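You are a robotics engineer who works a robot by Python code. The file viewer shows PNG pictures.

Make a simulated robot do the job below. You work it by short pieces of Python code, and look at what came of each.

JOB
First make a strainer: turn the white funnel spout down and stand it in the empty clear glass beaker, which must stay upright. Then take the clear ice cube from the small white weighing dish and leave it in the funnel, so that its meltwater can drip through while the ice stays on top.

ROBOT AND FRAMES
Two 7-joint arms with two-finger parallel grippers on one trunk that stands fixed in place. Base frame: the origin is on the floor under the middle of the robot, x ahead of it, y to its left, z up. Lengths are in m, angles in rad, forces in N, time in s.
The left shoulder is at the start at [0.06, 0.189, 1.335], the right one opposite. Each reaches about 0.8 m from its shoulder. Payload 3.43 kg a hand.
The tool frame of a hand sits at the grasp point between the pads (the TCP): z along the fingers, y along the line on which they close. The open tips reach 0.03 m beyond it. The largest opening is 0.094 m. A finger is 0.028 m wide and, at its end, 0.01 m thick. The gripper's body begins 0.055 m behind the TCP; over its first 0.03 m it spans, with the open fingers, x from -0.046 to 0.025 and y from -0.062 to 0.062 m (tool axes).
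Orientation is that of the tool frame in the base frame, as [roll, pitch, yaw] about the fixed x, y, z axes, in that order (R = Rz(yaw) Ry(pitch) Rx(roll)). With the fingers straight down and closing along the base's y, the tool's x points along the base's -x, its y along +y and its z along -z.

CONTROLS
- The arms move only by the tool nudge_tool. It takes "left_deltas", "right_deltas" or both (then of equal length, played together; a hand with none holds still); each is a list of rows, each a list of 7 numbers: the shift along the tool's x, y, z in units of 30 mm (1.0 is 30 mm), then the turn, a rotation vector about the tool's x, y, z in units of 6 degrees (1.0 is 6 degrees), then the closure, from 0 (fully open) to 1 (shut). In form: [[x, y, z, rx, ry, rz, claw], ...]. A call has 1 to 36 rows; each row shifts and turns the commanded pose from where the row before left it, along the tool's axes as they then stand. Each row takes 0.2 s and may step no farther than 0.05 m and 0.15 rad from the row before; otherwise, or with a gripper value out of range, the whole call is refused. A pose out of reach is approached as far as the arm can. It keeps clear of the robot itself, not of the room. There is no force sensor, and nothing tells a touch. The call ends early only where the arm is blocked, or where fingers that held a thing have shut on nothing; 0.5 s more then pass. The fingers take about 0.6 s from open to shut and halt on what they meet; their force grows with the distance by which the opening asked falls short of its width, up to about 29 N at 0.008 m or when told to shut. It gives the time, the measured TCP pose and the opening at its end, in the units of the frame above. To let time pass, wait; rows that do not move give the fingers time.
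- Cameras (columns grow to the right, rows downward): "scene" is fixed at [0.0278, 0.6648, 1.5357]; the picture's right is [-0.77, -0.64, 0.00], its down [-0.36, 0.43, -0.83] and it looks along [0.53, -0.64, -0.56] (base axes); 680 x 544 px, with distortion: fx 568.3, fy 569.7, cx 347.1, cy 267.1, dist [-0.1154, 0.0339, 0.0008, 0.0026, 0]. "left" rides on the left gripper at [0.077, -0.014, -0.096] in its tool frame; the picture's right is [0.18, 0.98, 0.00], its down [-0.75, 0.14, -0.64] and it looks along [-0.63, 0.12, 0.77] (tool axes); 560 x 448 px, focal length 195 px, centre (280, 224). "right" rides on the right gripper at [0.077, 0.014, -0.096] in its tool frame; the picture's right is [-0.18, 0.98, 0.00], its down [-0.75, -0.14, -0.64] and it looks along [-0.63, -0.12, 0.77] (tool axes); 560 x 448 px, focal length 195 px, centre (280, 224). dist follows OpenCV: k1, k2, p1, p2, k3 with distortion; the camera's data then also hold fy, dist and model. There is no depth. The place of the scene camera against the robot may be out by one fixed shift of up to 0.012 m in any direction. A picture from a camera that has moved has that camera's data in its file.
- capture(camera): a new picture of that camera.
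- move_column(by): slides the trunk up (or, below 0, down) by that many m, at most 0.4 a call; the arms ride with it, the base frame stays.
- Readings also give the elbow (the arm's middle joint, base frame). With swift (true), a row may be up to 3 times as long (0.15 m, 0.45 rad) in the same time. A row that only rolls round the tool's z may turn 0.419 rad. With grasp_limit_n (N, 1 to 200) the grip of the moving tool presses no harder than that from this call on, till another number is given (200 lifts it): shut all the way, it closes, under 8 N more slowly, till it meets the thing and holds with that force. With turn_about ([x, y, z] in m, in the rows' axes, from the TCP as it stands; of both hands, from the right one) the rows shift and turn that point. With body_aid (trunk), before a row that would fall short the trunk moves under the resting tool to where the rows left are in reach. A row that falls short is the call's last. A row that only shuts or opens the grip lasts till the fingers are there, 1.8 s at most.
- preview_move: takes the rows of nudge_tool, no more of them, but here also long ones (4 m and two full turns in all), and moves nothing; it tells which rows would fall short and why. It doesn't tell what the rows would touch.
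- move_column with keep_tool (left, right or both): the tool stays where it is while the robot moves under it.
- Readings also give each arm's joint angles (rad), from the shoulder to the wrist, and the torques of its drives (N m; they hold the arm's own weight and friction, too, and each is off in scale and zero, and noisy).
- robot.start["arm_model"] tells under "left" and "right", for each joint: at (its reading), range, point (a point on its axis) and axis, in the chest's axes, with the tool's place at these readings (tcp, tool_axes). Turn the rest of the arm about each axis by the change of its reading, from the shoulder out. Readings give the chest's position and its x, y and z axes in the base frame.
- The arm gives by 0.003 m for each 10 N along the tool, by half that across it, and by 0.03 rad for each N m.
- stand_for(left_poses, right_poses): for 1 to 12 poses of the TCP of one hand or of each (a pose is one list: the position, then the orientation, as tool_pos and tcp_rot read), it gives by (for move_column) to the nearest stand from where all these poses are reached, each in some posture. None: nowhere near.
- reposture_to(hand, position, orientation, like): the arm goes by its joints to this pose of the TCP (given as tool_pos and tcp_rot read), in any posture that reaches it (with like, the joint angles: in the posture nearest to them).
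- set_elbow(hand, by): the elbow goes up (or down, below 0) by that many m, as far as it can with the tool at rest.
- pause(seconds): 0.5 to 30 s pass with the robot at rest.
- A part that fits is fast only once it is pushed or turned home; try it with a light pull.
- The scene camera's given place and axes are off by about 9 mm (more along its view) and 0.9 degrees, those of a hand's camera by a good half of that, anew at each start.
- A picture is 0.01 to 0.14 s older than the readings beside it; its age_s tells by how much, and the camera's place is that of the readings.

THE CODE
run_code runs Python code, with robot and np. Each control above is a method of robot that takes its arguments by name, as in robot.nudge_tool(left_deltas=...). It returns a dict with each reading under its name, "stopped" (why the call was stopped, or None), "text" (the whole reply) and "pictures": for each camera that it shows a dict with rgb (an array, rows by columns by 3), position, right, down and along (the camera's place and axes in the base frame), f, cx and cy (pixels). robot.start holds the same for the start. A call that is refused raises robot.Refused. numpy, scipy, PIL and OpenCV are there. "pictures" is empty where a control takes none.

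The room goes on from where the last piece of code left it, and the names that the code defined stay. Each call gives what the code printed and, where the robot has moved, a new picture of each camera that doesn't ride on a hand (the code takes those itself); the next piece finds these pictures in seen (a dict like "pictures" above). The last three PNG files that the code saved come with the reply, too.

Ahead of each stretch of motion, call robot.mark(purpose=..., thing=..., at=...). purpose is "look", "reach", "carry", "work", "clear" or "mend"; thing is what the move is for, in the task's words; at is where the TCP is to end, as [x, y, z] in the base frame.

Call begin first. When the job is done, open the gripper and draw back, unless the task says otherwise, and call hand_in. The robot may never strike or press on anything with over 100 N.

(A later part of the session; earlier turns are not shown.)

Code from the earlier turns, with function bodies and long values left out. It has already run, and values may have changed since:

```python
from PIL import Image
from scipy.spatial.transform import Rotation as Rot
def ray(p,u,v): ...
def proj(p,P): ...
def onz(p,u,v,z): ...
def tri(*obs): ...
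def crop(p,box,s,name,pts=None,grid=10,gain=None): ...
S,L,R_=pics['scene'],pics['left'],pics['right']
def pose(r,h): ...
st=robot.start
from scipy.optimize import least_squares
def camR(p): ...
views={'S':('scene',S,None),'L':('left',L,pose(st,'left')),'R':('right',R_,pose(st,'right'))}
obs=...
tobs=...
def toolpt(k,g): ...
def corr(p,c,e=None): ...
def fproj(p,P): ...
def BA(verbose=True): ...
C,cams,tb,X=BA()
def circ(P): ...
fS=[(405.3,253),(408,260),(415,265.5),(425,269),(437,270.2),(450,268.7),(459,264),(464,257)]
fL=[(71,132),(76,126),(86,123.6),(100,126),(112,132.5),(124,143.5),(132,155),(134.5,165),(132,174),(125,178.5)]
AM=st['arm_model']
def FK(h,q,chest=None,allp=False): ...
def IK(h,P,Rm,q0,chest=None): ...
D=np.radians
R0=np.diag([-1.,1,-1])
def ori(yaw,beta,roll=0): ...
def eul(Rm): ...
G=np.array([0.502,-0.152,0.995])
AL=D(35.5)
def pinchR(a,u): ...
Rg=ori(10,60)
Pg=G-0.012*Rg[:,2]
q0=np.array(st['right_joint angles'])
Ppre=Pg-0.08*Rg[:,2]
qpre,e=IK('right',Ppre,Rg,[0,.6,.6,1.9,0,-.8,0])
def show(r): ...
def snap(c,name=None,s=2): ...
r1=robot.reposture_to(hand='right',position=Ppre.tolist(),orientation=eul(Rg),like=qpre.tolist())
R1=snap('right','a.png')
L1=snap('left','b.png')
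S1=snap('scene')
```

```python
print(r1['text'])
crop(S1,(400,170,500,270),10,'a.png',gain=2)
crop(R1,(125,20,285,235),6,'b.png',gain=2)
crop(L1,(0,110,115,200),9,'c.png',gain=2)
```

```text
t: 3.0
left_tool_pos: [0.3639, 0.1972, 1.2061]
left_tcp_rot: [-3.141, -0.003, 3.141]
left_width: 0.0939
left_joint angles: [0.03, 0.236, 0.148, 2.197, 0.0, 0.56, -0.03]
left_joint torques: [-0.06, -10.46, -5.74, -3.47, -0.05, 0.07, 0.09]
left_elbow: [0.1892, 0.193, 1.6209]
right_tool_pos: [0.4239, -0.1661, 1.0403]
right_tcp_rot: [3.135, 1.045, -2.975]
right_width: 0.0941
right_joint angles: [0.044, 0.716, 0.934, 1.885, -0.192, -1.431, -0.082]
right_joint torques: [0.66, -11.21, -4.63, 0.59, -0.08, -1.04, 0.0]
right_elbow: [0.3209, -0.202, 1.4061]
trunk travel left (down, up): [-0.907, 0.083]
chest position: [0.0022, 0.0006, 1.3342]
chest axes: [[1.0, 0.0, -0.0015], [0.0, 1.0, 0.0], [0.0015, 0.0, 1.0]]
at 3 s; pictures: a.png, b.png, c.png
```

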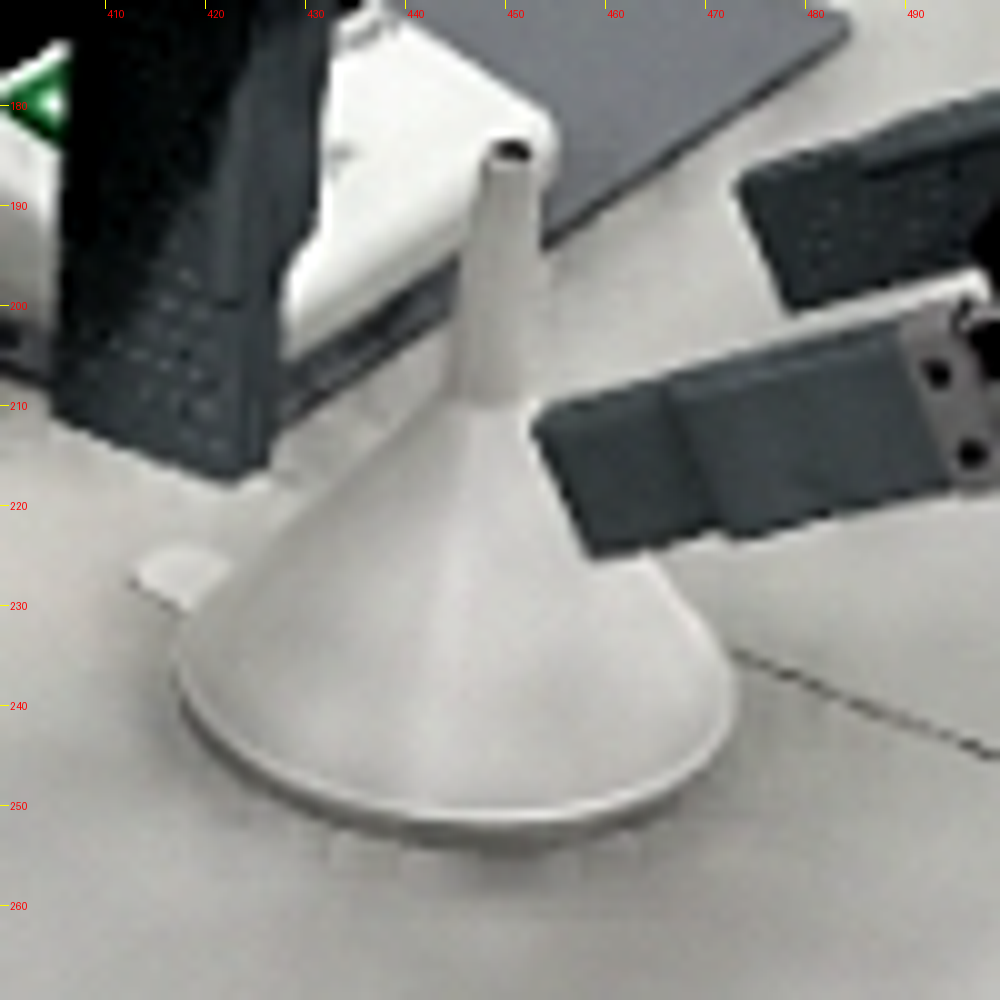

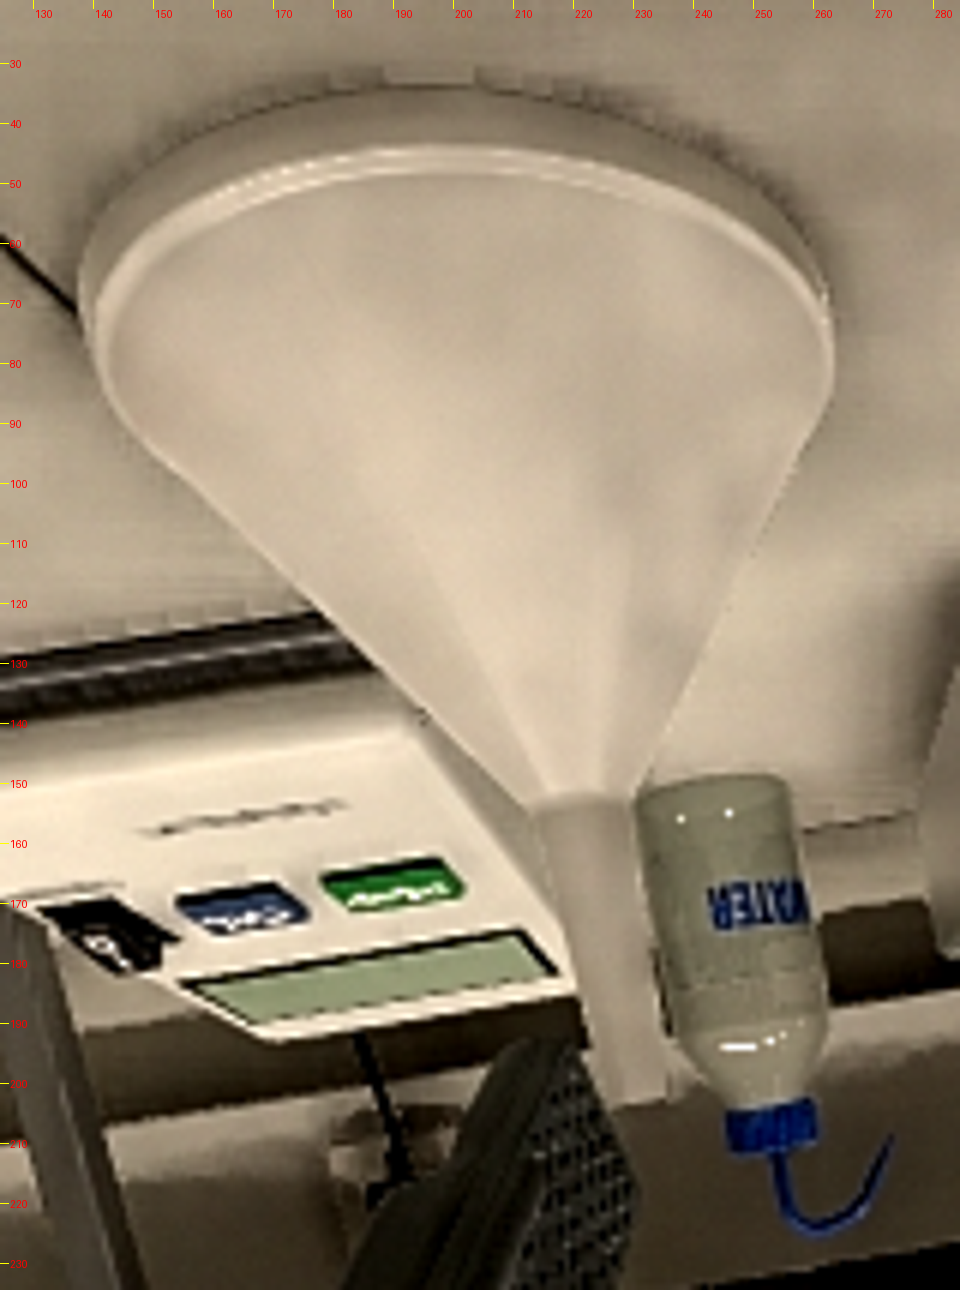

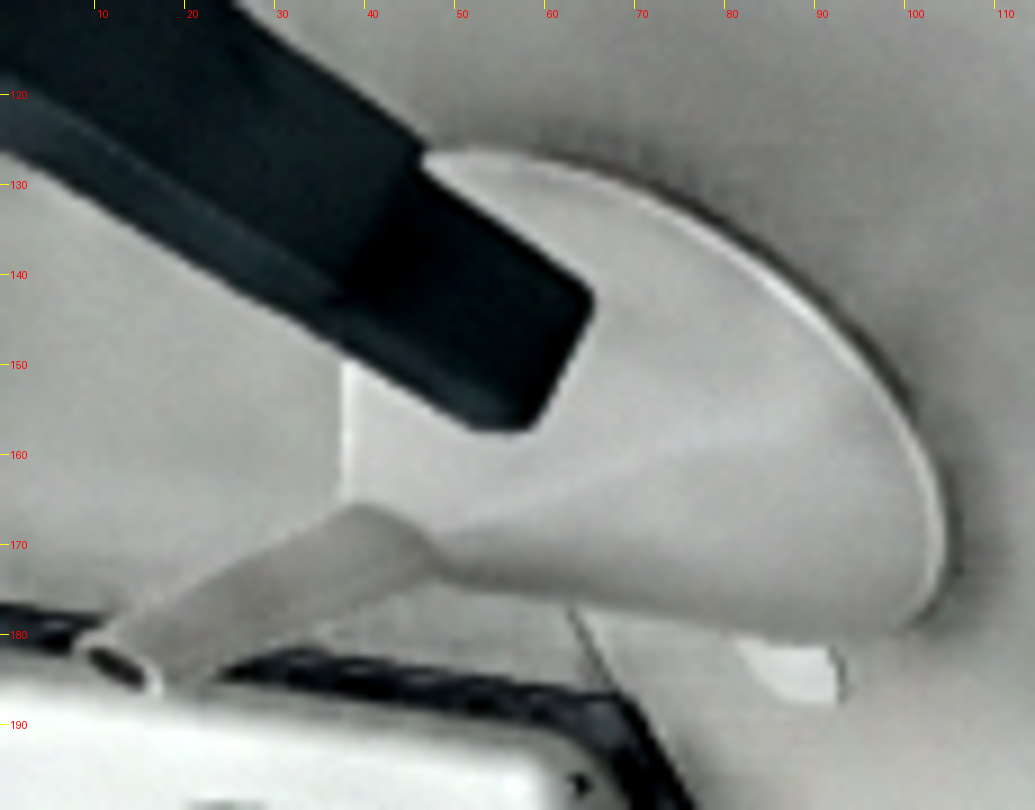

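```python
crop(R1,(370,70,560,200),7,'a.png',gain=2)
d=np.abs(S1['rgb'].astype(int)-S['rgb'].astype(int)).sum(2);Image.fromarray(np.clip(d*3,0,255).astype(np.uint8)).save('b.png')
```

```text
at 3 s; pictures: a.png, b.png
```

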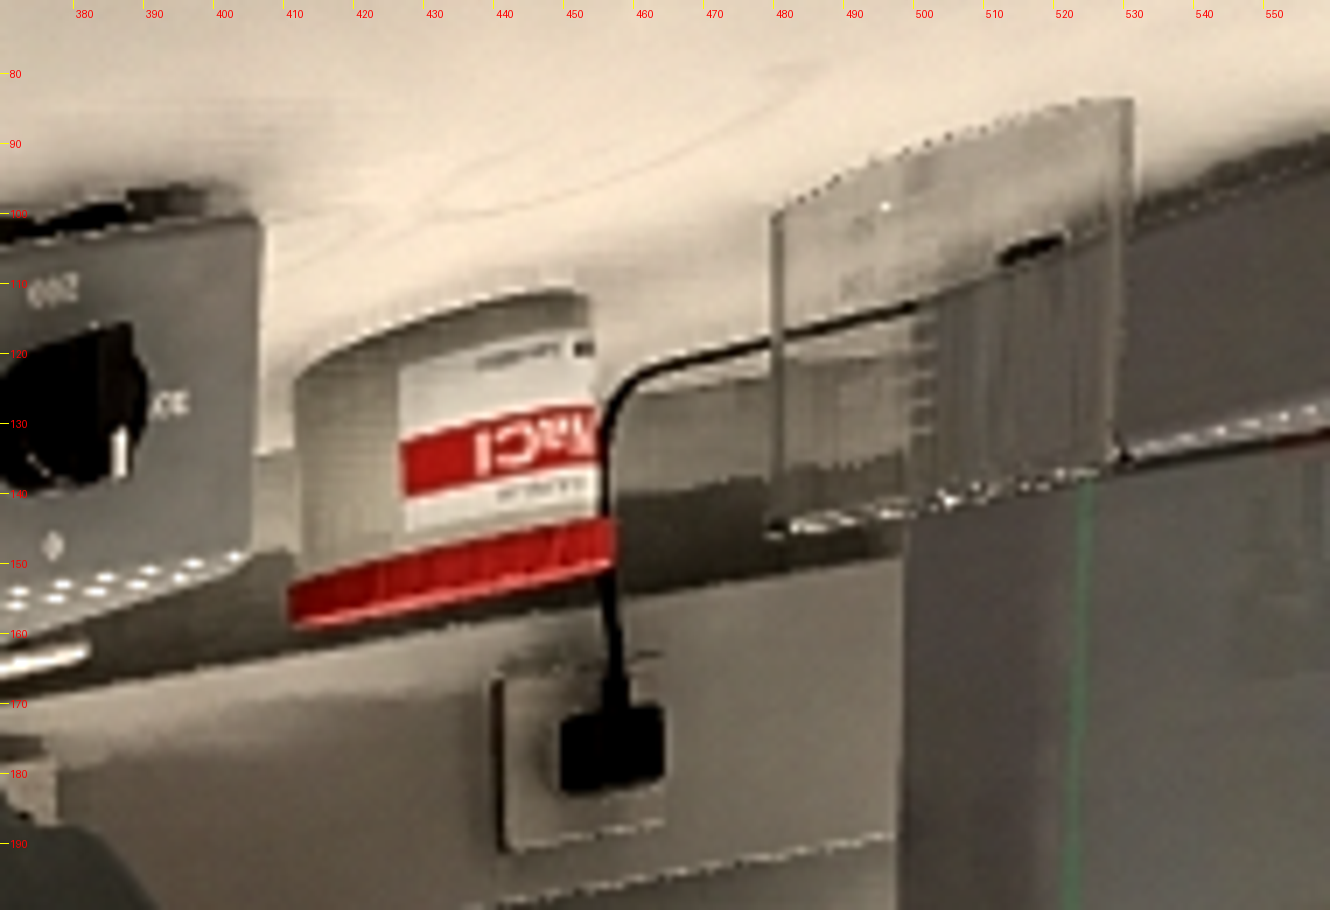

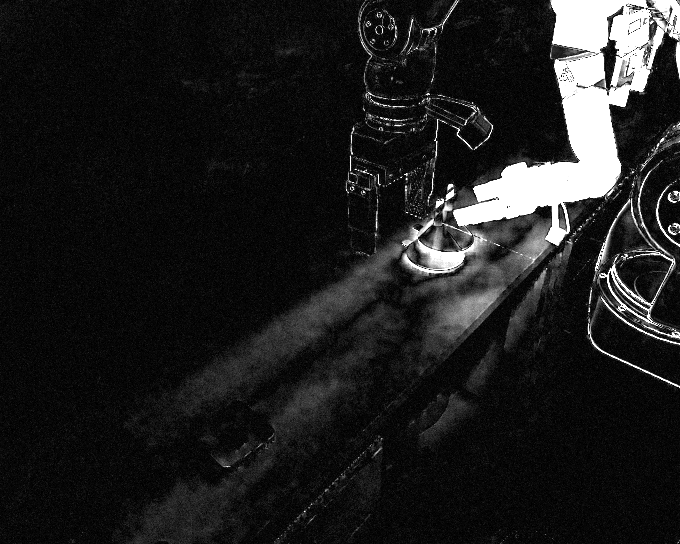

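```python
PR1=pose(r1,'right')
views['R1']=('right',R1,PR1)
for n,uv in dict(hp_t=(405,149.5),hp_b=(406.7,101),noz=(273,209),cap=(254,211),sg=(190,168.3),sb=(165,172),so2=(441,191)).items(): obs[n]['R1']=uv
obs['tip1']=dict(S=(450.5,184.6),L=(12.5,183.5),R1=(229.7,202.6))
obs['neck1']=dict(S=(448.2,208.3),L=(43,169.8),R1=(221.5,153.3))
tobs+=[('S',PR1,'o++',(459,225.7)),('S',PR1,'o-+',(452.7,212)),('S',PR1,'f+-',(478.5,200.7)),('S',PR1,'f--',(473,188)),('L',PR1,'o++',(66,142)),('L',PR1,'o-+',(58.5,157.3))]
C,cams,tb,X=BA()
print(X['tip1'],X['neck1'])
zt=tb[0]
c=cams['R1']
print(circ([onz(c,*uv,zt) for uv in [(140,57),(150,45),(170,36.5),(195,33.5),(220,36),(240,43.5),(255,55)]]))
for h in (0.006,0.008,0.01):
  print(h,circ([onz(c,*uv,zt+h) for uv in [(140,73),(146,60),(160,51),(180,45),(200,43.5),(220,45.5),(240,52.5),(255,62.5),(263,77)]])[:2],circ([onz(cams['S'],*uv,zt+h) for uv in fS])[:2],circ([onz(cams['L'],*uv,zt+h) for uv in fL])[:2])
print(X['tip'])
P,Rm=PR1
print('tip in tool',Rm.T@(X['tip1']-P),Rm.T@(X['neck1']-P))
for uv in [(478.5,145),(529.5,135),(479,100),(530,84)]:
    o,d=ray(c,*uv);B=np.array([0.692,0.332]);t=(B-o[:2])@d[:2]/(d[:2]@d[:2]);Q=o+t*d;print(Q,np.linalg.norm(Q[:2]-B))
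```

```text
so2 R1 [-85.2  14.6]
cost 156.87392794489557 C {'scene': array([-0.0049,  0.0034,  0.0075, -0.0229, -0.0106, -0.0019]), 'left': array([-0.0031,  0.0004, -0.0014, -0.0004, -0.0064, -0.0039]), 'right': array([-0.0039, -0.0008, -0.0043, -0.0058, -0.0026,  0.001 ])} g [ 0.0249 -0.0635  0.0385  0.0211  0.0134  0.0298] t [ 0.8988  0.342   0.0022 -0.2665 -0.0027] sd table 0.0015
[ 0.5175 -0.2177  1.0227] [ 0.5164 -0.2157  0.971 ]
(array([ 0.5182, -0.216 ]), np.float64(0.0573), array([-0.0001,  0.0003, -0.0001, -0.0003,  0.0001,  0.0001, -0.    ]))
0.006 (array([ 0.5189, -0.2165]), np.float64(0.0571)) (array([ 0.5003, -0.1495]), np.float64(0.0574)) (array([ 0.4999, -0.1509]), np.float64(0.0575))
0.008 (array([ 0.515 , -0.2158]), np.float64(0.0561)) (array([ 0.4988, -0.1469]), np.float64(0.0573)) (array([ 0.4989, -0.1493]), np.float64(0.0572))
0.01 (array([ 0.5111, -0.2151]), np.float64(0.0551)) (array([ 0.4973, -0.1443]), np.float64(0.0571)) (array([ 0.4978, -0.1476]), np.float64(0.0569))
[ 0.5018 -0.1529  1.0221]
tip in tool [-0.0268 -0.0669  0.0808] [ 0.0183 -0.065   0.1061]
[0.719  0.3085 0.9918] 0.03579891298004517
[0.6637 0.3516 0.9923] 0.03441955712559047
[0.7187 0.3089 0.899 ] 0.035357873595978535
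[0.6655 0.3505 0.8997] 0.03227064391285118
at 3 s; pictures: none, as the robot has not moved
```

```python
del obs['so2']['R1']
C,cams,tb,X=BA()
from scipy.spatial.transform import Slerp
from scipy.special import comb
def rows_from(P0,Rm0,poses,claws):
    rows=[];P,Rm=np.array(P0),Rm0
    for (Q,Rq),cl in zip(poses,claws):
        rows.append([float(v) for v in np.r_[Rm.T@(Q-P)/0.03,Rot.from_matrix(Rm.T@Rq).as_rotvec()/D(6),cl]]);P,Rm=Q,Rq
    return rows
def ease(s): return 0.35*s+0.65*(3*s*s-2*s**3)
def bez(ctrl,s):
    n=len(ctrl)-1;return sum(comb(n,i)*s**i*(1-s)**(n-i)*np.array(c,float) for i,c in enumerate(ctrl))
def path(ctrl,Ra,Rb,n,r0=0,r1=1):
    sl=Slerp([0,1],Rot.from_matrix([Ra,Rb]));out=[]
    for i in range(1,n+1):
        s=i/n;out.append((bez(ctrl,ease(s)),sl(float(np.clip(ease(np.clip((s-r0)/(r1-r0),0,1)),0,1))).as_matrix()))
    return out
def claw(w): return 1-w/0.094
G=np.array([0.517,-0.2165,0.996]);Rg=ori(8,60);Pg=G-0.012*Rg[:,2]
P,Rm=PR1
ps=path([P,Pg-0.07*Rg[:,2],Pg-0.05*Rg[:,2],Pg],Rm,Rg,9)
ws=[.094,.094,.094,.09,.08,.07,.06,.055,.05]
for (Q,Rq),w in zip(ps,ws): print(Rq.T@(G-Q),w)
rows=rows_from(P,Rm,ps,[claw(w) for w in ws])
pv=robot.preview_move(right_deltas=rows);print(pv['text'])
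```

```text
cost 15.581852586618126 C {'scene': array([-0.0049,  0.0031,  0.0074, -0.0233, -0.0106, -0.0016]), 'left': array([-0.0031,  0.0005, -0.0015, -0.0002, -0.0061, -0.0036]), 'right': array([-0.004 , -0.0006, -0.0044, -0.0048, -0.0019,  0.001 ])} g [ 0.025  -0.0637  0.0385  0.0211  0.0134  0.0297] t [ 0.8989  0.3419  0.0025 -0.2662 -0.0027] sd table 0.0015
[-0.003  -0.0547  0.0918] 0.094
[-0.0022 -0.0395  0.0877] 0.094
[-0.0014 -0.0247  0.0815] 0.094
[-0.0008 -0.0131  0.0727] 0.09
[-0.0004 -0.0057  0.0614] 0.08
[-0.0001 -0.0019  0.048 ] 0.07
[-0.     -0.0004  0.0338] 0.06
[-0.     -0.0001  0.0208] 0.055
[ 0.    -0.     0.012] 0.05
every row is in reach
at 3 s; pictures: scene
```

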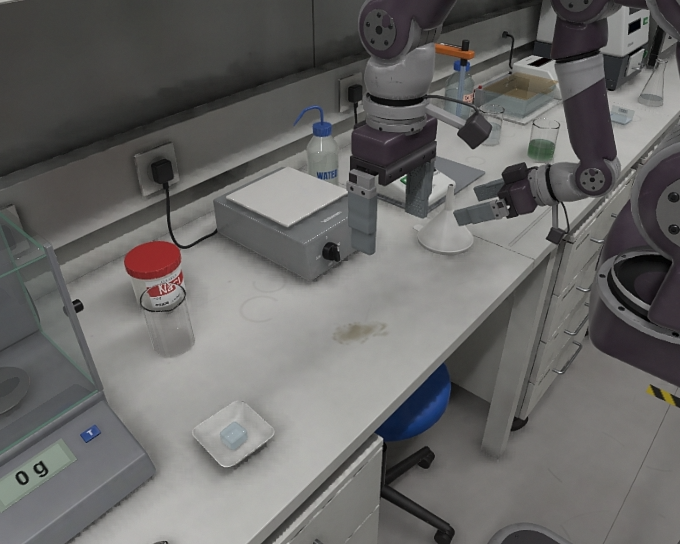

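```python
robot.mark(purpose='reach',thing='white funnel',at=Pg.tolist())
r2=robot.nudge_tool(right_deltas=rows);show(r2);print(Pg)
R2=snap('right','a.png');L2=snap('left');S2=snap('scene')
crop(S2,(400,160,520,270),8,'b.png',gain=2)
```

```text
t 5.2
stopped None
left_tool_pos [0.3638, 0.1971, 1.2062]
left_tcp_rot [-3.141, -0.003, 3.141]
left_width 0.0939
left_joint angles [0.031, 0.236, 0.148, 2.199, 0.0, 0.56, -0.03]
right_tool_pos [0.5062, -0.2177, 1.0019]
right_tcp_rot [-3.138, 1.048, -2.995]
right_width 0.0498
right_joint angles [0.195, 0.909, 0.784, 1.593, -0.314, -1.189, -0.054]
chest position [0.0025, 0.0004, 1.3342]
[ 0.5067 -0.2179  1.002 ]
at 5 s; pictures: scene, a.png, b.png
```

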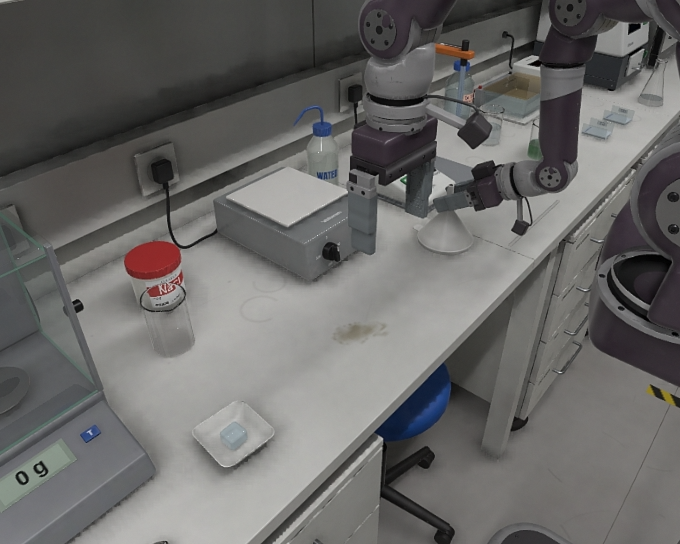

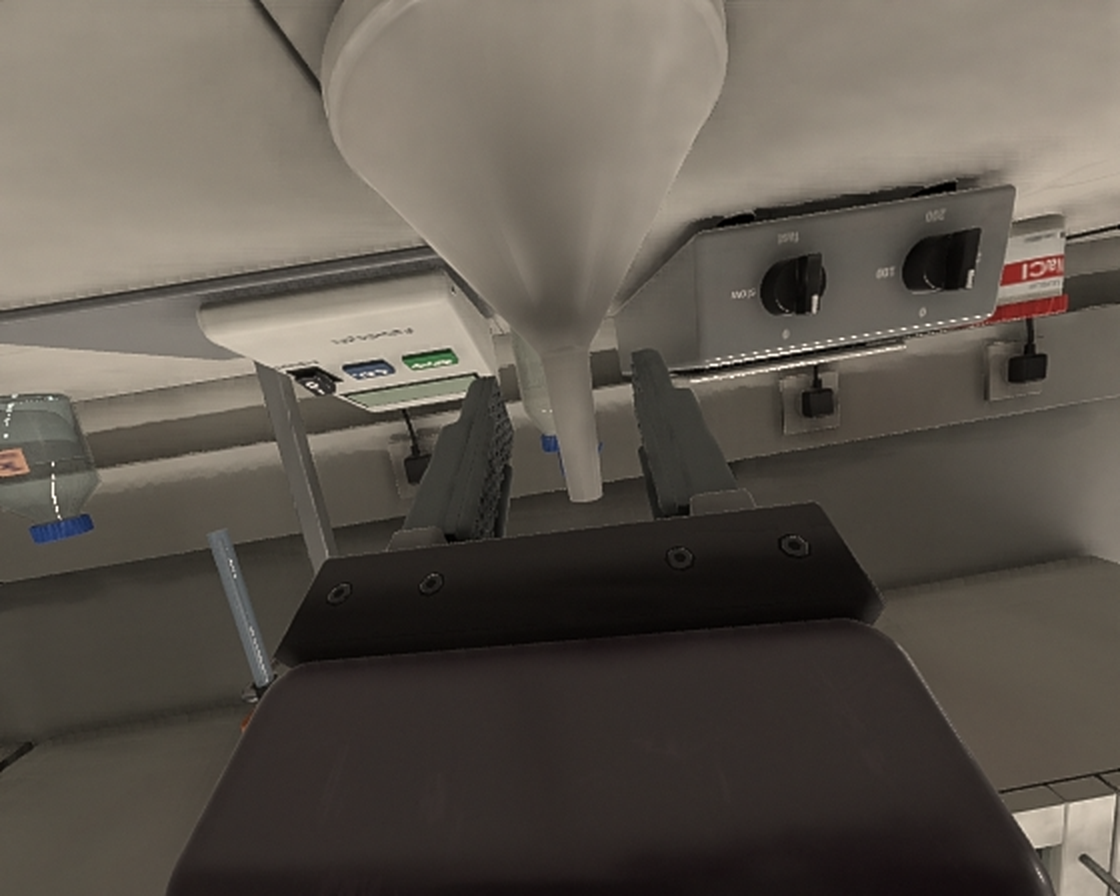

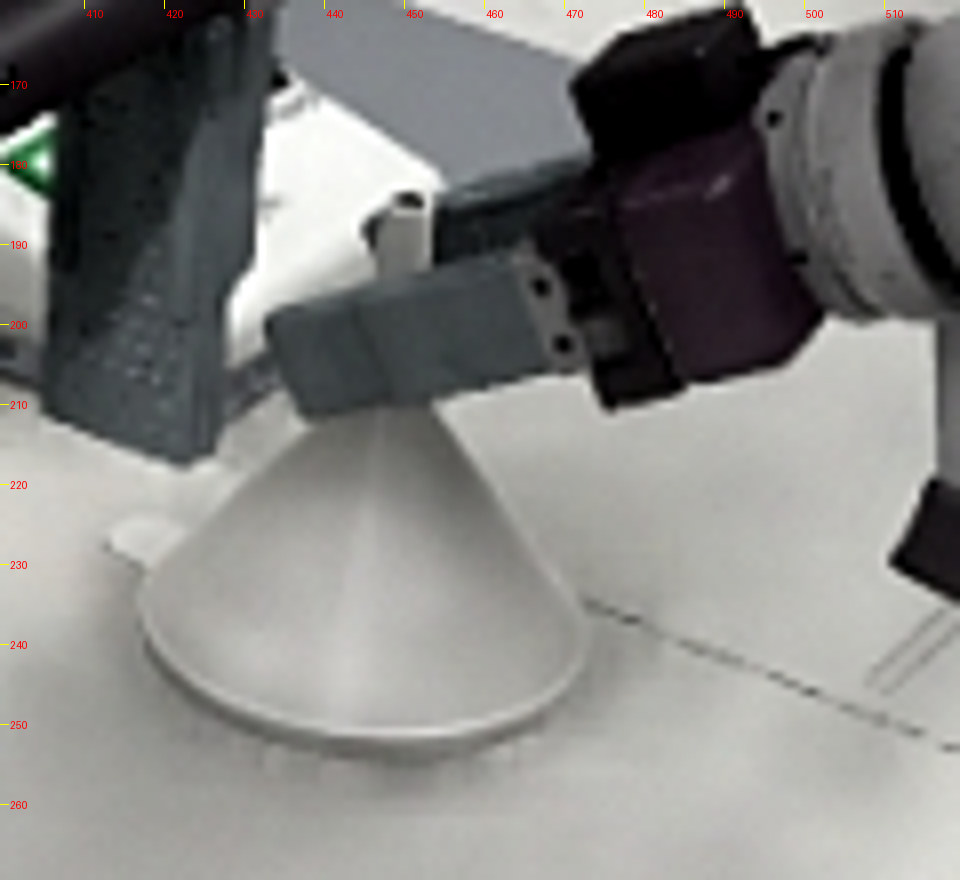

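```python
PR2=pose(r2,'right')
c=corr(R2,C['right']);print(fproj(c,np.array([X['tip1'],X['neck1']])))
r3=robot.nudge_tool(right_deltas=[[0,0,0,0,0,0,1]],grasp_limit_n=20);show(r3)
R3=snap('right','a.png')
PR3=pose(r3,'right');P,Rm=PR3
# funnel in right tool frame
aT=Rm.T@np.array([0,0,-1.]);mT=Rm.T@(np.array([0.517,-0.2165,0.899])-P)
def fun_pts(m,a,n=36):
    e1=np.cross(a,[0.1,1,0.03]);e1/=np.linalg.norm(e1);e2=np.cross(a,e1)
    th=np.linspace(0,2*np.pi,n,endpoint=False)
    return np.concatenate([m-a*h+r*(np.outer(np.cos(th),e1)+np.outer(np.sin(th),e2)) for h,r in [(0,.0572),(.0065,.0572),(.072,.0085),(.1235,.0057)]])
AL=D(27)
for Ph,yw,be,ro in [([0.47,0.02,1.06],30,95,165),([0.46,0.03,1.06],25,98,167),([0.46,0.04,1.05],30,98,168)]:
    Ph=np.array(Ph);Rh=ori(yw,be,ro);a=Rh@aT;m=Ph+Rh@mT
    print('R',IK('right',Ph,Rh,[-.3,.9,.7,1.6,0,-1.4,2.6]),'a',a,'m',m)
    for az in(-135,-145):
        tng=np.array([-np.sin(D(az)),np.cos(D(az)),0]);u=np.cross(tng,a);u/=np.linalg.norm(u)
        Rl=pinchR(a,u);Q=m+0.056*u-0.008*Rl[:,2]
        print(az,'u',u,'z',Rl[:,2],Q,IK('left',Q,Rl,AM['left']['at']),IK('left',Q-0.045*Rl[:,2],Rl,AM['left']['at']))
```

```text
[[290.1051 246.4164]
 [281.5611 173.4122]]
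t 6.5
stopped None
left_tool_pos [0.3638, 0.1971, 1.2062]
left_tcp_rot [-3.141, -0.003, 3.141]
left_width 0.0939
left_joint angles [0.031, 0.236, 0.148, 2.199, 0.0, 0.56, -0.03]
right_tool_pos [0.5071, -0.2175, 1.0037]
right_tcp_rot [3.14, 1.044, -3.0]
right_width 0.0182
right_joint angles [0.197, 0.904, 0.78, 1.597, -0.316, -1.18, -0.052]
chest position [0.0024, 0.0004, 1.3342]
R (array([-0.4286,  1.128 ,  0.8053,  1.4214, -0.0992, -1.8696,  2.8594]), np.float64(7.895788575556526e-05)) a [0.2585 0.4085 0.8754] m [0.5053 0.0665 1.1475]
-135 u [-0.6225 -0.6225  0.4743] z [ 0.0523 -0.0813 -0.9953] [0.47   0.0323 1.182 ] (array([-0.3374,  0.5404,  0.2144,  1.6478,  0.0963,  0.6657, -0.4721]), np.float64(0.00012507656779159305)) (array([-0.331 ,  0.4673,  0.1709,  1.6528,  0.0855,  0.7772, -0.4637]), np.float64(0.00012760829504639398))
-145 u [-0.7299 -0.5111  0.454 ] z [ 0.101  -0.1319 -0.9861] [0.4636 0.0389 1.1808] (array([-0.311 ,  0.4699,  0.2681,  1.7173,  0.18  ,  0.5568, -0.7103]), np.float64(0.00016525266849250786)) (array([-0.3002,  0.389 ,  0.2176,  1.7405,  0.1564,  0.6647, -0.6912]), np.float64(0.00014178638190929412))
R (array([-0.5513,  1.1593,  0.8199,  1.3777,  0.1213, -1.9235,  2.9414]), np.float64(0.00011051161814602564)) a [0.2625 0.3378 0.9039] m [0.4961 0.0686 1.1509]
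-135 u [-0.64   -0.64    0.4251] z [ 0.0567 -0.0104 -0.9983] [0.4598 0.0329 1.1827] (array([-0.3777,  0.5247,  0.2135,  1.6746, -0.018 ,  0.6732, -0.3704]), np.float64(0.00011158504286535236)) (array([-0.3789,  0.4531,  0.1698,  1.6743, -0.0159,  0.7888, -0.3721]), np.float64(0.00011970523941300736))
-145 u [-0.7464 -0.5226  0.4121] z [ 0.105  -0.0637 -0.9924] [0.4535 0.0399 1.1819] (array([-0.3508,  0.4572,  0.2547,  1.753 ,  0.045 ,  0.5573, -0.5909]), np.float64(0.00012492652704392576)) (array([-0.3481,  0.3748,  0.2083,  1.7681,  0.0388,  0.6709, -0.5858]), np.float64(0.00011414460717804742))
R (array([-0.5159,  1.2073,  0.7924,  1.3452, -0.0082, -1.9132,  2.9311]), np.float64(0.00010146037659180568)) a [0.239  0.3464 0.9071] m [0.4933 0.0803 1.1412]
-135 u [-0.6433 -0.6433  0.4152] z [ 0.0791 -0.0166 -0.9967] [0.4567 0.0444 1.1725] (array([-0.3553,  0.5049,  0.2425,  1.7196, -0.0213,  0.5956, -0.3798]), np.float64(9.714023800067675e-05)) (array([-0.3567,  0.4251,  0.1987,  1.7296, -0.0185,  0.7092, -0.382 ]), np.float64(0.00010012687787354144))
-145 u [-0.7512 -0.526   0.3988] z [ 0.1281 -0.0699 -0.9893] [0.4502 0.0514 1.1715] (array([-0.3266,  0.4389,  0.2875,  1.793 ,  0.0544,  0.4794, -0.6168]), np.float64(0.0001420346016844909)) (array([-0.3236,  0.3493,  0.2396,  1.819 ,  0.0458,  0.591 , -0.6095]), np.float64(0.00011942212858088076))
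at 7 s; pictures: scene, a.png
```

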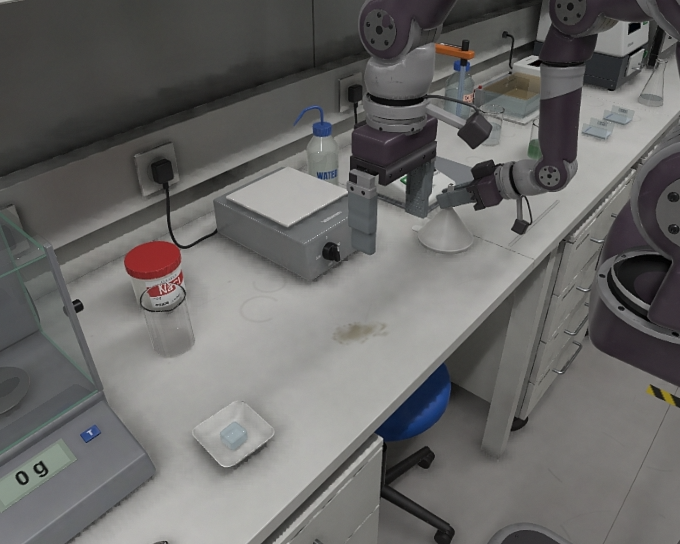

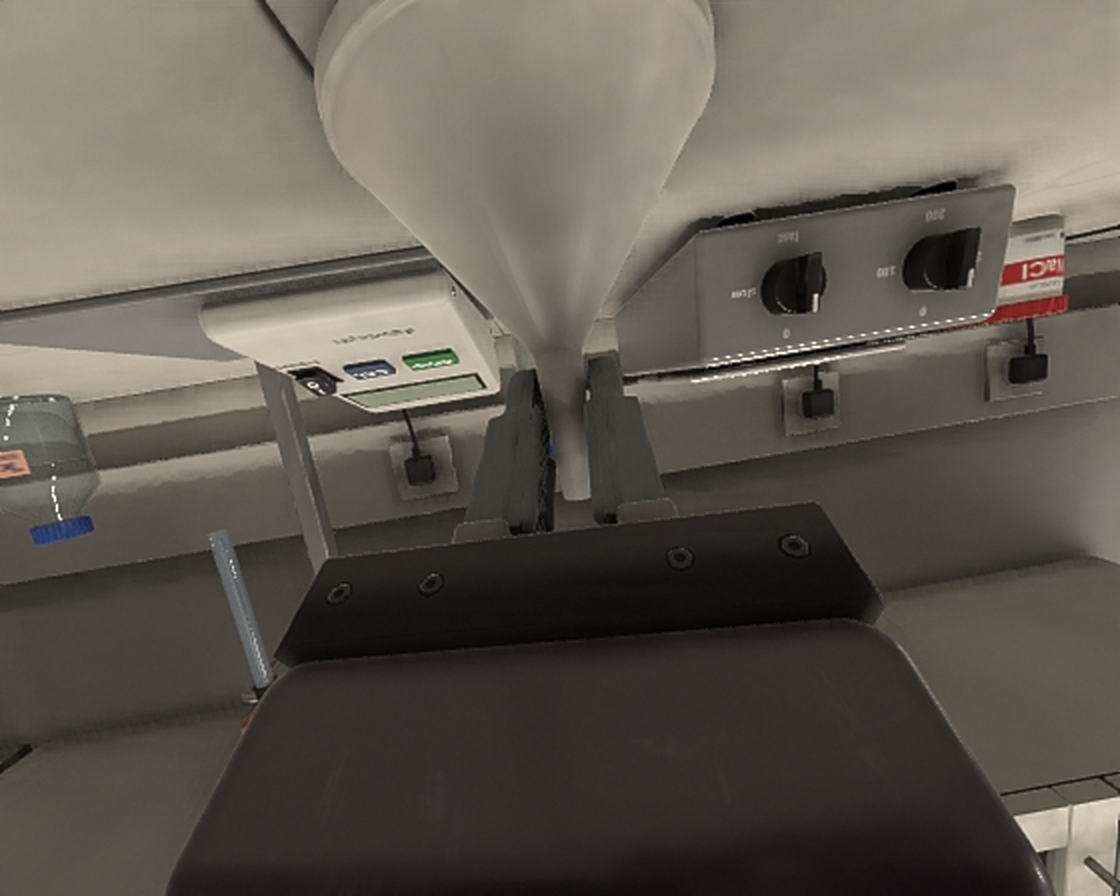

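```python
R3b=snap('right')
crop(R3b,(225,150,345,275),8,'a.png',gain=2)
Ph=np.array([0.47,0.02,1.06]);hy,hb,hr=30,95,165
P,Rm=PR3
n=30;ps=[]
def lin(s,a,b):
    x=np.clip((s-a)/(b-a),0,1);k=0.15 # trapezoid
    if x<k: y=x*x/(2*k)
    elif x>1-k: y=1-k-(1-x)**2/(2*k)
    else: y=x-k/2
    return y/(1-k)
for i in range(1,n+1):
    s=i/n
    Q=bez([P,P+[-0.01,0,0.17],[0.47,-0.10,1.07],Ph],lin(s,0,1)*0.6+0.4*s)
    Rq=ori(8+(hy-8)*lin(s,.1,1),60+(hb-60)*lin(s,.08,1),hr*lin(s,.12,1))
    ps.append((Q,Rq))
    F=fun_pts(Q+Rq@mT,Rq@aT)
    if i%2==0: print(i,Q,'funnel min',F.min(0),'max',F.max(0),'cam',Q+Rq@[0.107,0.014,-0.1])
rows=rows_from(P,Rm,ps,[1]*n)
print(np.max([np.linalg.norm(r[3:6])*D(6) for r in rows]))
pv=robot.preview_move(right_deltas=rows);print(pv['text'])
```

```text
2 [ 0.5059 -0.217   1.0215] funnel min [ 0.4591 -0.2731  0.9167] max [ 0.5732 -0.159   1.0404] cam [ 0.3652 -0.2227  0.9789]
4 [ 0.5038 -0.2144  1.0451] funnel min [ 0.4578 -0.2702  0.9399] max [ 0.5719 -0.1561  1.0641] cam [ 0.3635 -0.22    1.0014]
6 [ 0.5008 -0.2081  1.068 ] funnel min [ 0.4569 -0.2558  0.9589] max [ 0.5711 -0.1416  1.0876] cam [ 0.3613 -0.2061  1.0212]
8 [ 0.4975 -0.1985  1.0842] funnel min [ 0.4565 -0.2259  0.9682] max [ 0.5706 -0.1145  1.1045] cam [ 0.3595 -0.1781  1.0374]
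10 [ 0.4939 -0.186   1.0944] funnel min [ 0.4557 -0.2011  0.9758] max [ 0.57   -0.0854  1.1141] cam [ 0.3581 -0.1457  1.0547]
12 [ 0.4902 -0.1708  1.0995] funnel min [ 0.4548 -0.1894  0.9848] max [ 0.5691 -0.0589  1.1171] cam [ 0.3569 -0.1148  1.0726]
14 [ 0.4866 -0.1533  1.1003] funnel min [ 0.4534 -0.1741  0.996 ] max [ 0.5676 -0.0363  1.1146] cam [ 0.3556 -0.087   1.0909]
16 [ 0.483  -0.1337  1.0977] funnel min [ 0.4515 -0.1553  1.0099] max [ 0.5655 -0.0177  1.1208] cam [ 0.3541 -0.0637  1.109 ]
18 [ 0.4797 -0.1123  1.0926] funnel min [ 0.4493 -0.1335  1.0267] max [ 0.5629 -0.0008  1.1409] cam [ 0.3528 -0.0458  1.1259]
20 [ 0.4767 -0.0893  1.0859] funnel min [ 0.4469 -0.1101  1.0442] max [0.5604 0.0251 1.1578] cam [ 0.352  -0.0336  1.1405]
22 [ 0.4741 -0.065   1.0785] funnel min [ 0.4447 -0.0847  1.0622] max [0.5584 0.0539 1.1697] cam [ 0.3524 -0.0269  1.1518]
24 [ 0.4721 -0.0398  1.0713] funnel min [ 0.444  -0.057   1.0513] max [0.5572 0.0782 1.1762] cam [ 0.3548 -0.0249  1.1588]
26 [ 0.4707 -0.0141  1.0651] funnel min [ 0.4448 -0.0277  1.0428] max [0.5578 0.0969 1.1779] cam [ 0.3599 -0.0266  1.1611]
28 [0.4701 0.0067 1.0615] funnel min [ 0.4472 -0.0037  1.0383] max [0.5597 0.1087 1.1764] cam [ 0.3661 -0.0281  1.1596]
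30 [0.47 0.02 1.06] funnel min [0.4484 0.0109 1.0366] max [0.5605 0.1186 1.1751] cam [ 0.3686 -0.0222  1.1579]
0.13238372385136848
every row is in reach
at 7 s; pictures: scene, a.png
```

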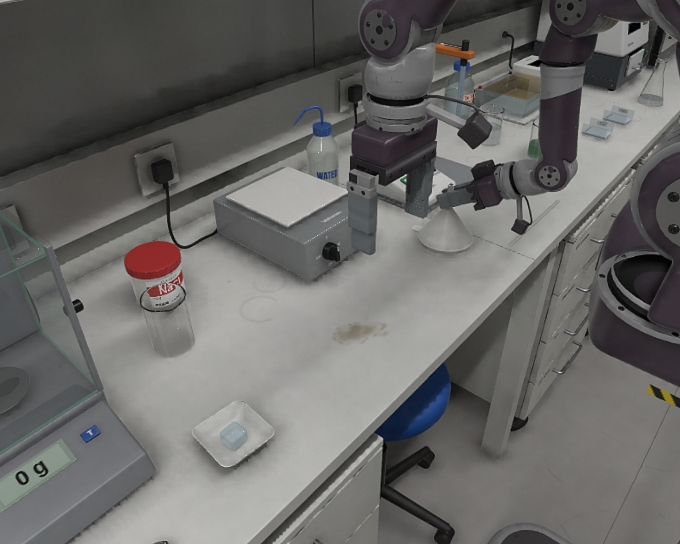

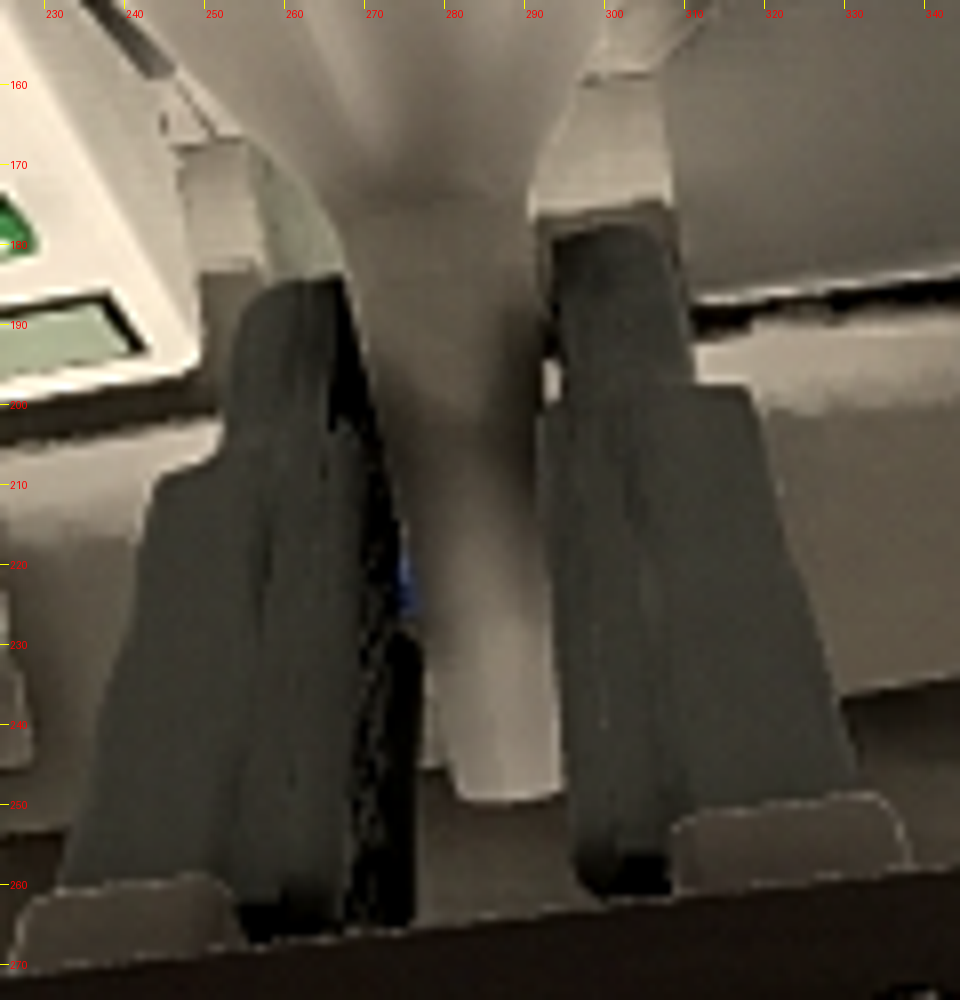

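```python
def segd(a0,a1,b0,b1):
    A=a0+np.outer(np.linspace(0,1,30),a1-a0);B=b0+np.outer(np.linspace(0,1,30),b1-b0)
    return np.linalg.norm(A[:,None]-B[None],axis=2).min()
for Ph,yw,be,ro in [([0.47,0.02,1.06],30,95,165),([0.51,0.03,1.06],42,92,168),([0.52,0.04,1.06],40,95,168),([0.52,0.04,1.05],45,92,168),([0.53,0.05,1.06],45,95,168)]:
    Ph=np.array(Ph);Rh=ori(yw,be,ro);a=Rh@aT;m=Ph+Rh@mT
    q,e=IK('right',Ph,Rh,[-.3,.9,.78,1.6,0,-1.4,2.6]);pts=FK('right',q,allp=True)[2]
    print('R',q,round(e,3),'a',a,'m',m,'elbow',pts[3],'wrist',pts[5])
    for az in(-135,):
        tng=np.array([-np.sin(D(az)),np.cos(D(az)),0]);u=np.cross(tng,a);u/=np.linalg.norm(u)
        Rl=pinchR(a,u);Q=m+0.056*u-0.008*Rl[:,2]
        print('   z',Rl[:,2],Q,IK('left',Q,Rl,AM['left']['at'])[0],IK('left',Q-0.045*Rl[:,2],Rl,AM['left']['at'])[0],'dist',segd(pts[3],pts[5],Q,Q-0.25*Rl[:,2]).round(3))
```

```text
R [-0.4286  1.1068  0.8468  1.3889 -0.0988 -1.8575  2.8607] 0.0 a [0.2585 0.4085 0.8754] m [0.5053 0.0665 1.1475] elbow [ 0.3111 -0.0737  1.314 ] wrist [ 0.2931 -0.0821  1.0421]
   z [ 0.0523 -0.0813 -0.9953] [0.47   0.0323 1.182 ] [-0.3374  0.5404  0.2144  1.6478  0.0963  0.6657 -0.4721] [-0.331   0.4673  0.1709  1.6528  0.0855  0.7772 -0.4637] dist 0.192
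R [-0.2673  1.1348  0.7142  1.3407 -0.4671 -1.6482  2.9113] 0.0 a [0.2307 0.4506 0.8624] m [0.5411 0.0826 1.1456] elbow [ 0.3366 -0.1127  1.3246] wrist [ 0.3578 -0.1071  1.0528]
   z [ 0.0747 -0.1212 -0.9898] [0.5059 0.049  1.1808] [-0.2615  0.6141  0.1884  1.5501  0.1538  0.6915 -0.5639] [-0.2515  0.5395  0.1499  1.5607  0.1389  0.794  -0.5527] dist 0.223
R [-0.3104  1.1864  0.6914  1.2785 -0.3884 -1.6711  2.9274] 0.0 a [0.2112 0.4129 0.886 ] m [0.5494 0.0885 1.1486] elbow [ 0.334  -0.1005  1.313 ] wrist [ 0.3636 -0.0913  1.0421]
   z [ 0.0992 -0.0805 -0.9918] [0.5132 0.0537 1.1815] [-0.2679  0.6252  0.178   1.5396  0.0813  0.6839 -0.513 ] [-0.2627  0.5481  0.1424  1.5511  0.0735  0.7851 -0.5071] dist 0.222
R [-0.2598  1.2007  0.6618  1.2745 -0.5257 -1.6013  2.9353] 0.0 a [0.2068 0.4621 0.8624] m [0.5483 0.0941 1.1356] elbow [ 0.3401 -0.114   1.3131] wrist [ 0.3751 -0.1049  1.0428]
   z [ 0.0972 -0.1302 -0.9867] [0.5128 0.0605 1.1704] [-0.2312  0.6255  0.2047  1.5511  0.1749  0.6431 -0.603 ] [-0.2206  0.5448  0.1675  1.5717  0.1573  0.7403 -0.5897] dist 0.228
R [-0.2817  1.221   0.6379  1.2356 -0.5023 -1.6163  2.9558] 0.0 a [0.1744 0.4297 0.886 ] m [0.5551 0.1009 1.1486] elbow [ 0.3398 -0.1075  1.3106] wrist [ 0.3856 -0.0944  1.0421]
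   z [ 0.1338 -0.0937 -0.9866] [0.5183 0.066  1.1808] [-0.2365  0.607   0.1929  1.5609  0.1012  0.6314 -0.5452] [-0.2304  0.5243  0.1579  1.581   0.091   0.7289 -0.5375] dist 0.226
at 7 s; pictures: none, as the robot has not moved
```

```python
Ph=np.array([0.52,0.04,1.052]);hy,hb,hr=42,93,167
Rh=ori(hy,hb,hr);a=Rh@aT;m=Ph+Rh@mT
az=-135;tng=np.array([-np.sin(D(az)),np.cos(D(az)),0]);u=np.cross(tng,a);u/=np.linalg.norm(u)
Rl=pinchR(a,u);Qg=m+0.056*u-0.008*Rl[:,2];Qpre=Qg-0.06*Rl[:,2]
P,Rm=PR3;PL,RL=pose(r3,'left')
n=30;ps=[];pl=[];wl=[]
sl=Slerp([0,1],Rot.from_matrix([RL,Rl]))
for i in range(1,n+1):
    s=i/n
    Q=bez([P,P+[-0.01,0,0.17],[0.49,-0.09,1.05],Ph],lin(s,0,1)*0.6+0.4*s)
    Rq=ori(8+(hy-8)*lin(s,.1,1),60+(hb-60)*lin(s,.08,1),hr*lin(s,.12,1))
    ps.append((Q,Rq))
    k=lin(s,.5,1);Ql=bez([PL,(PL+Qpre)/2+[0,0,0.02],Qpre],k);pl.append((Ql,sl(min(k,1)).as_matrix()));wl.append(0.094-0.044*k)
    F=fun_pts(Q+Rq@mT,Rq@aT)
    if i%2==0: print(i,Q,'funnel min',F.min(0),'max',F.max(0),'L',Ql)
rows=rows_from(P,Rm,ps,[1]*n);lrows=rows_from(PL,RL,pl,[claw(w) for w in wl])
print(np.max([np.linalg.norm(r[3:6])*D(6) for r in rows]))
pv=robot.preview_move(right_deltas=rows,left_deltas=lrows);print(pv['text'])
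```

```text
2 [ 0.506  -0.217   1.0214] funnel min [ 0.4592 -0.2731  0.9166] max [ 0.5733 -0.159   1.0403] L [0.3638 0.1971 1.2062]
4 [ 0.5044 -0.2141  1.0446] funnel min [ 0.4582 -0.2699  0.9394] max [ 0.5724 -0.1558  1.0636] L [0.3638 0.1971 1.2062]
6 [ 0.5025 -0.2073  1.0666] funnel min [ 0.4582 -0.2548  0.9574] max [ 0.5724 -0.1406  1.0862] L [0.3638 0.1971 1.2062]
8 [ 0.5008 -0.1969  1.0815] funnel min [ 0.4585 -0.2236  0.9653] max [ 0.5727 -0.1123  1.1017] L [0.3638 0.1971 1.2062]
10 [ 0.4996 -0.1833  1.0901] funnel min [ 0.4585 -0.1981  0.9713] max [ 0.5727 -0.0818  1.1096] L [0.3638 0.1971 1.2062]
12 [ 0.4988 -0.1669  1.0935] funnel min [ 0.4582 -0.185   0.9786] max [ 0.5724 -0.0539  1.1109] L [0.3638 0.1971 1.2062]
14 [ 0.4985 -0.1479  1.0926] funnel min [ 0.4578 -0.168   0.9884] max [ 0.572  -0.0299  1.1067] L [0.3638 0.1971 1.2062]
16 [ 0.4988 -0.1266  1.0884] funnel min [ 0.4572 -0.1473  1.001 ] max [ 0.5717 -0.0104  1.1119] L [0.3663 0.1948 1.2073]
18 [ 0.4998 -0.1034  1.0821] funnel min [ 0.4573 -0.1232  1.0164] max [0.5718 0.0049 1.131 ] L [0.385  0.1778 1.215 ]
20 [ 0.5016 -0.0784  1.0745] funnel min [ 0.4585 -0.0978  1.0331] max [0.5731 0.0353 1.1467] L [0.4075 0.1572 1.2225]
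22 [ 0.5043 -0.0522  1.0667] funnel min [ 0.4617 -0.0704  1.05  ] max [0.5762 0.0679 1.1579] L [0.4301 0.1367 1.2281]
24 [ 0.5078 -0.0248  1.0597] funnel min [ 0.4675 -0.0407  1.0394] max [0.5819 0.0954 1.1645] L [0.4526 0.1161 1.2316]
26 [0.5124 0.0031 1.0545] funnel min [ 0.4765 -0.0093  1.0319] max [0.5908 0.1173 1.1668] L [0.4752 0.0955 1.2332]
28 [0.5168 0.0255 1.0523] funnel min [0.4863 0.0163 1.0288] max [0.5999 0.1321 1.1668] L [0.4976 0.0751 1.2329]
30 [0.52  0.04  1.052] funnel min [0.4917 0.0318 1.0284] max [0.6049 0.1436 1.1667] L [0.5076 0.066  1.2321]
0.13449188783668906
every row is in reach
at 7 s; pictures: scene
```

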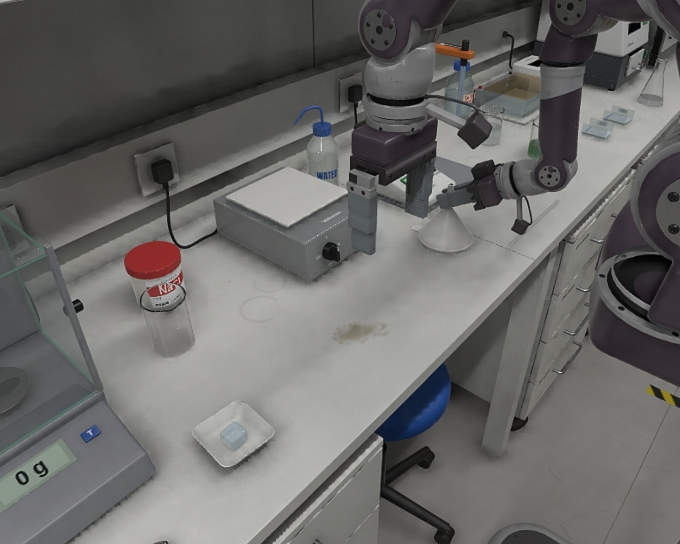

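```python
robot.mark(purpose='carry',thing='white funnel',at=Ph.tolist())
r4=robot.nudge_tool(right_deltas=rows,left_deltas=lrows);show(r4)
R4=snap('right','a.png');L4=snap('left','b.png');S4=snap('scene')
crop(S4,(250,60,520,260),5,'c.png',grid=20)
```

```text
t 13.5
stopped None
left_tool_pos [0.5065, 0.0685, 1.2328]
left_tcp_rot [-3.11, 0.149, 2.442]
left_width 0.0501
left_joint angles [-0.225, 0.565, 0.026, 1.658, 0.133, 0.775, -0.567]
right_tool_pos [0.5203, 0.0401, 1.051]
right_tcp_rot [1.343, -1.329, 2.522]
right_width 0.0179
right_joint angles [-0.297, 1.237, 0.593, 1.351, -0.435, -1.663, 2.889]
chest position [0.0027, 0.0014, 1.3342]
at 14 s; pictures: scene, a.png, b.png, c.png
```

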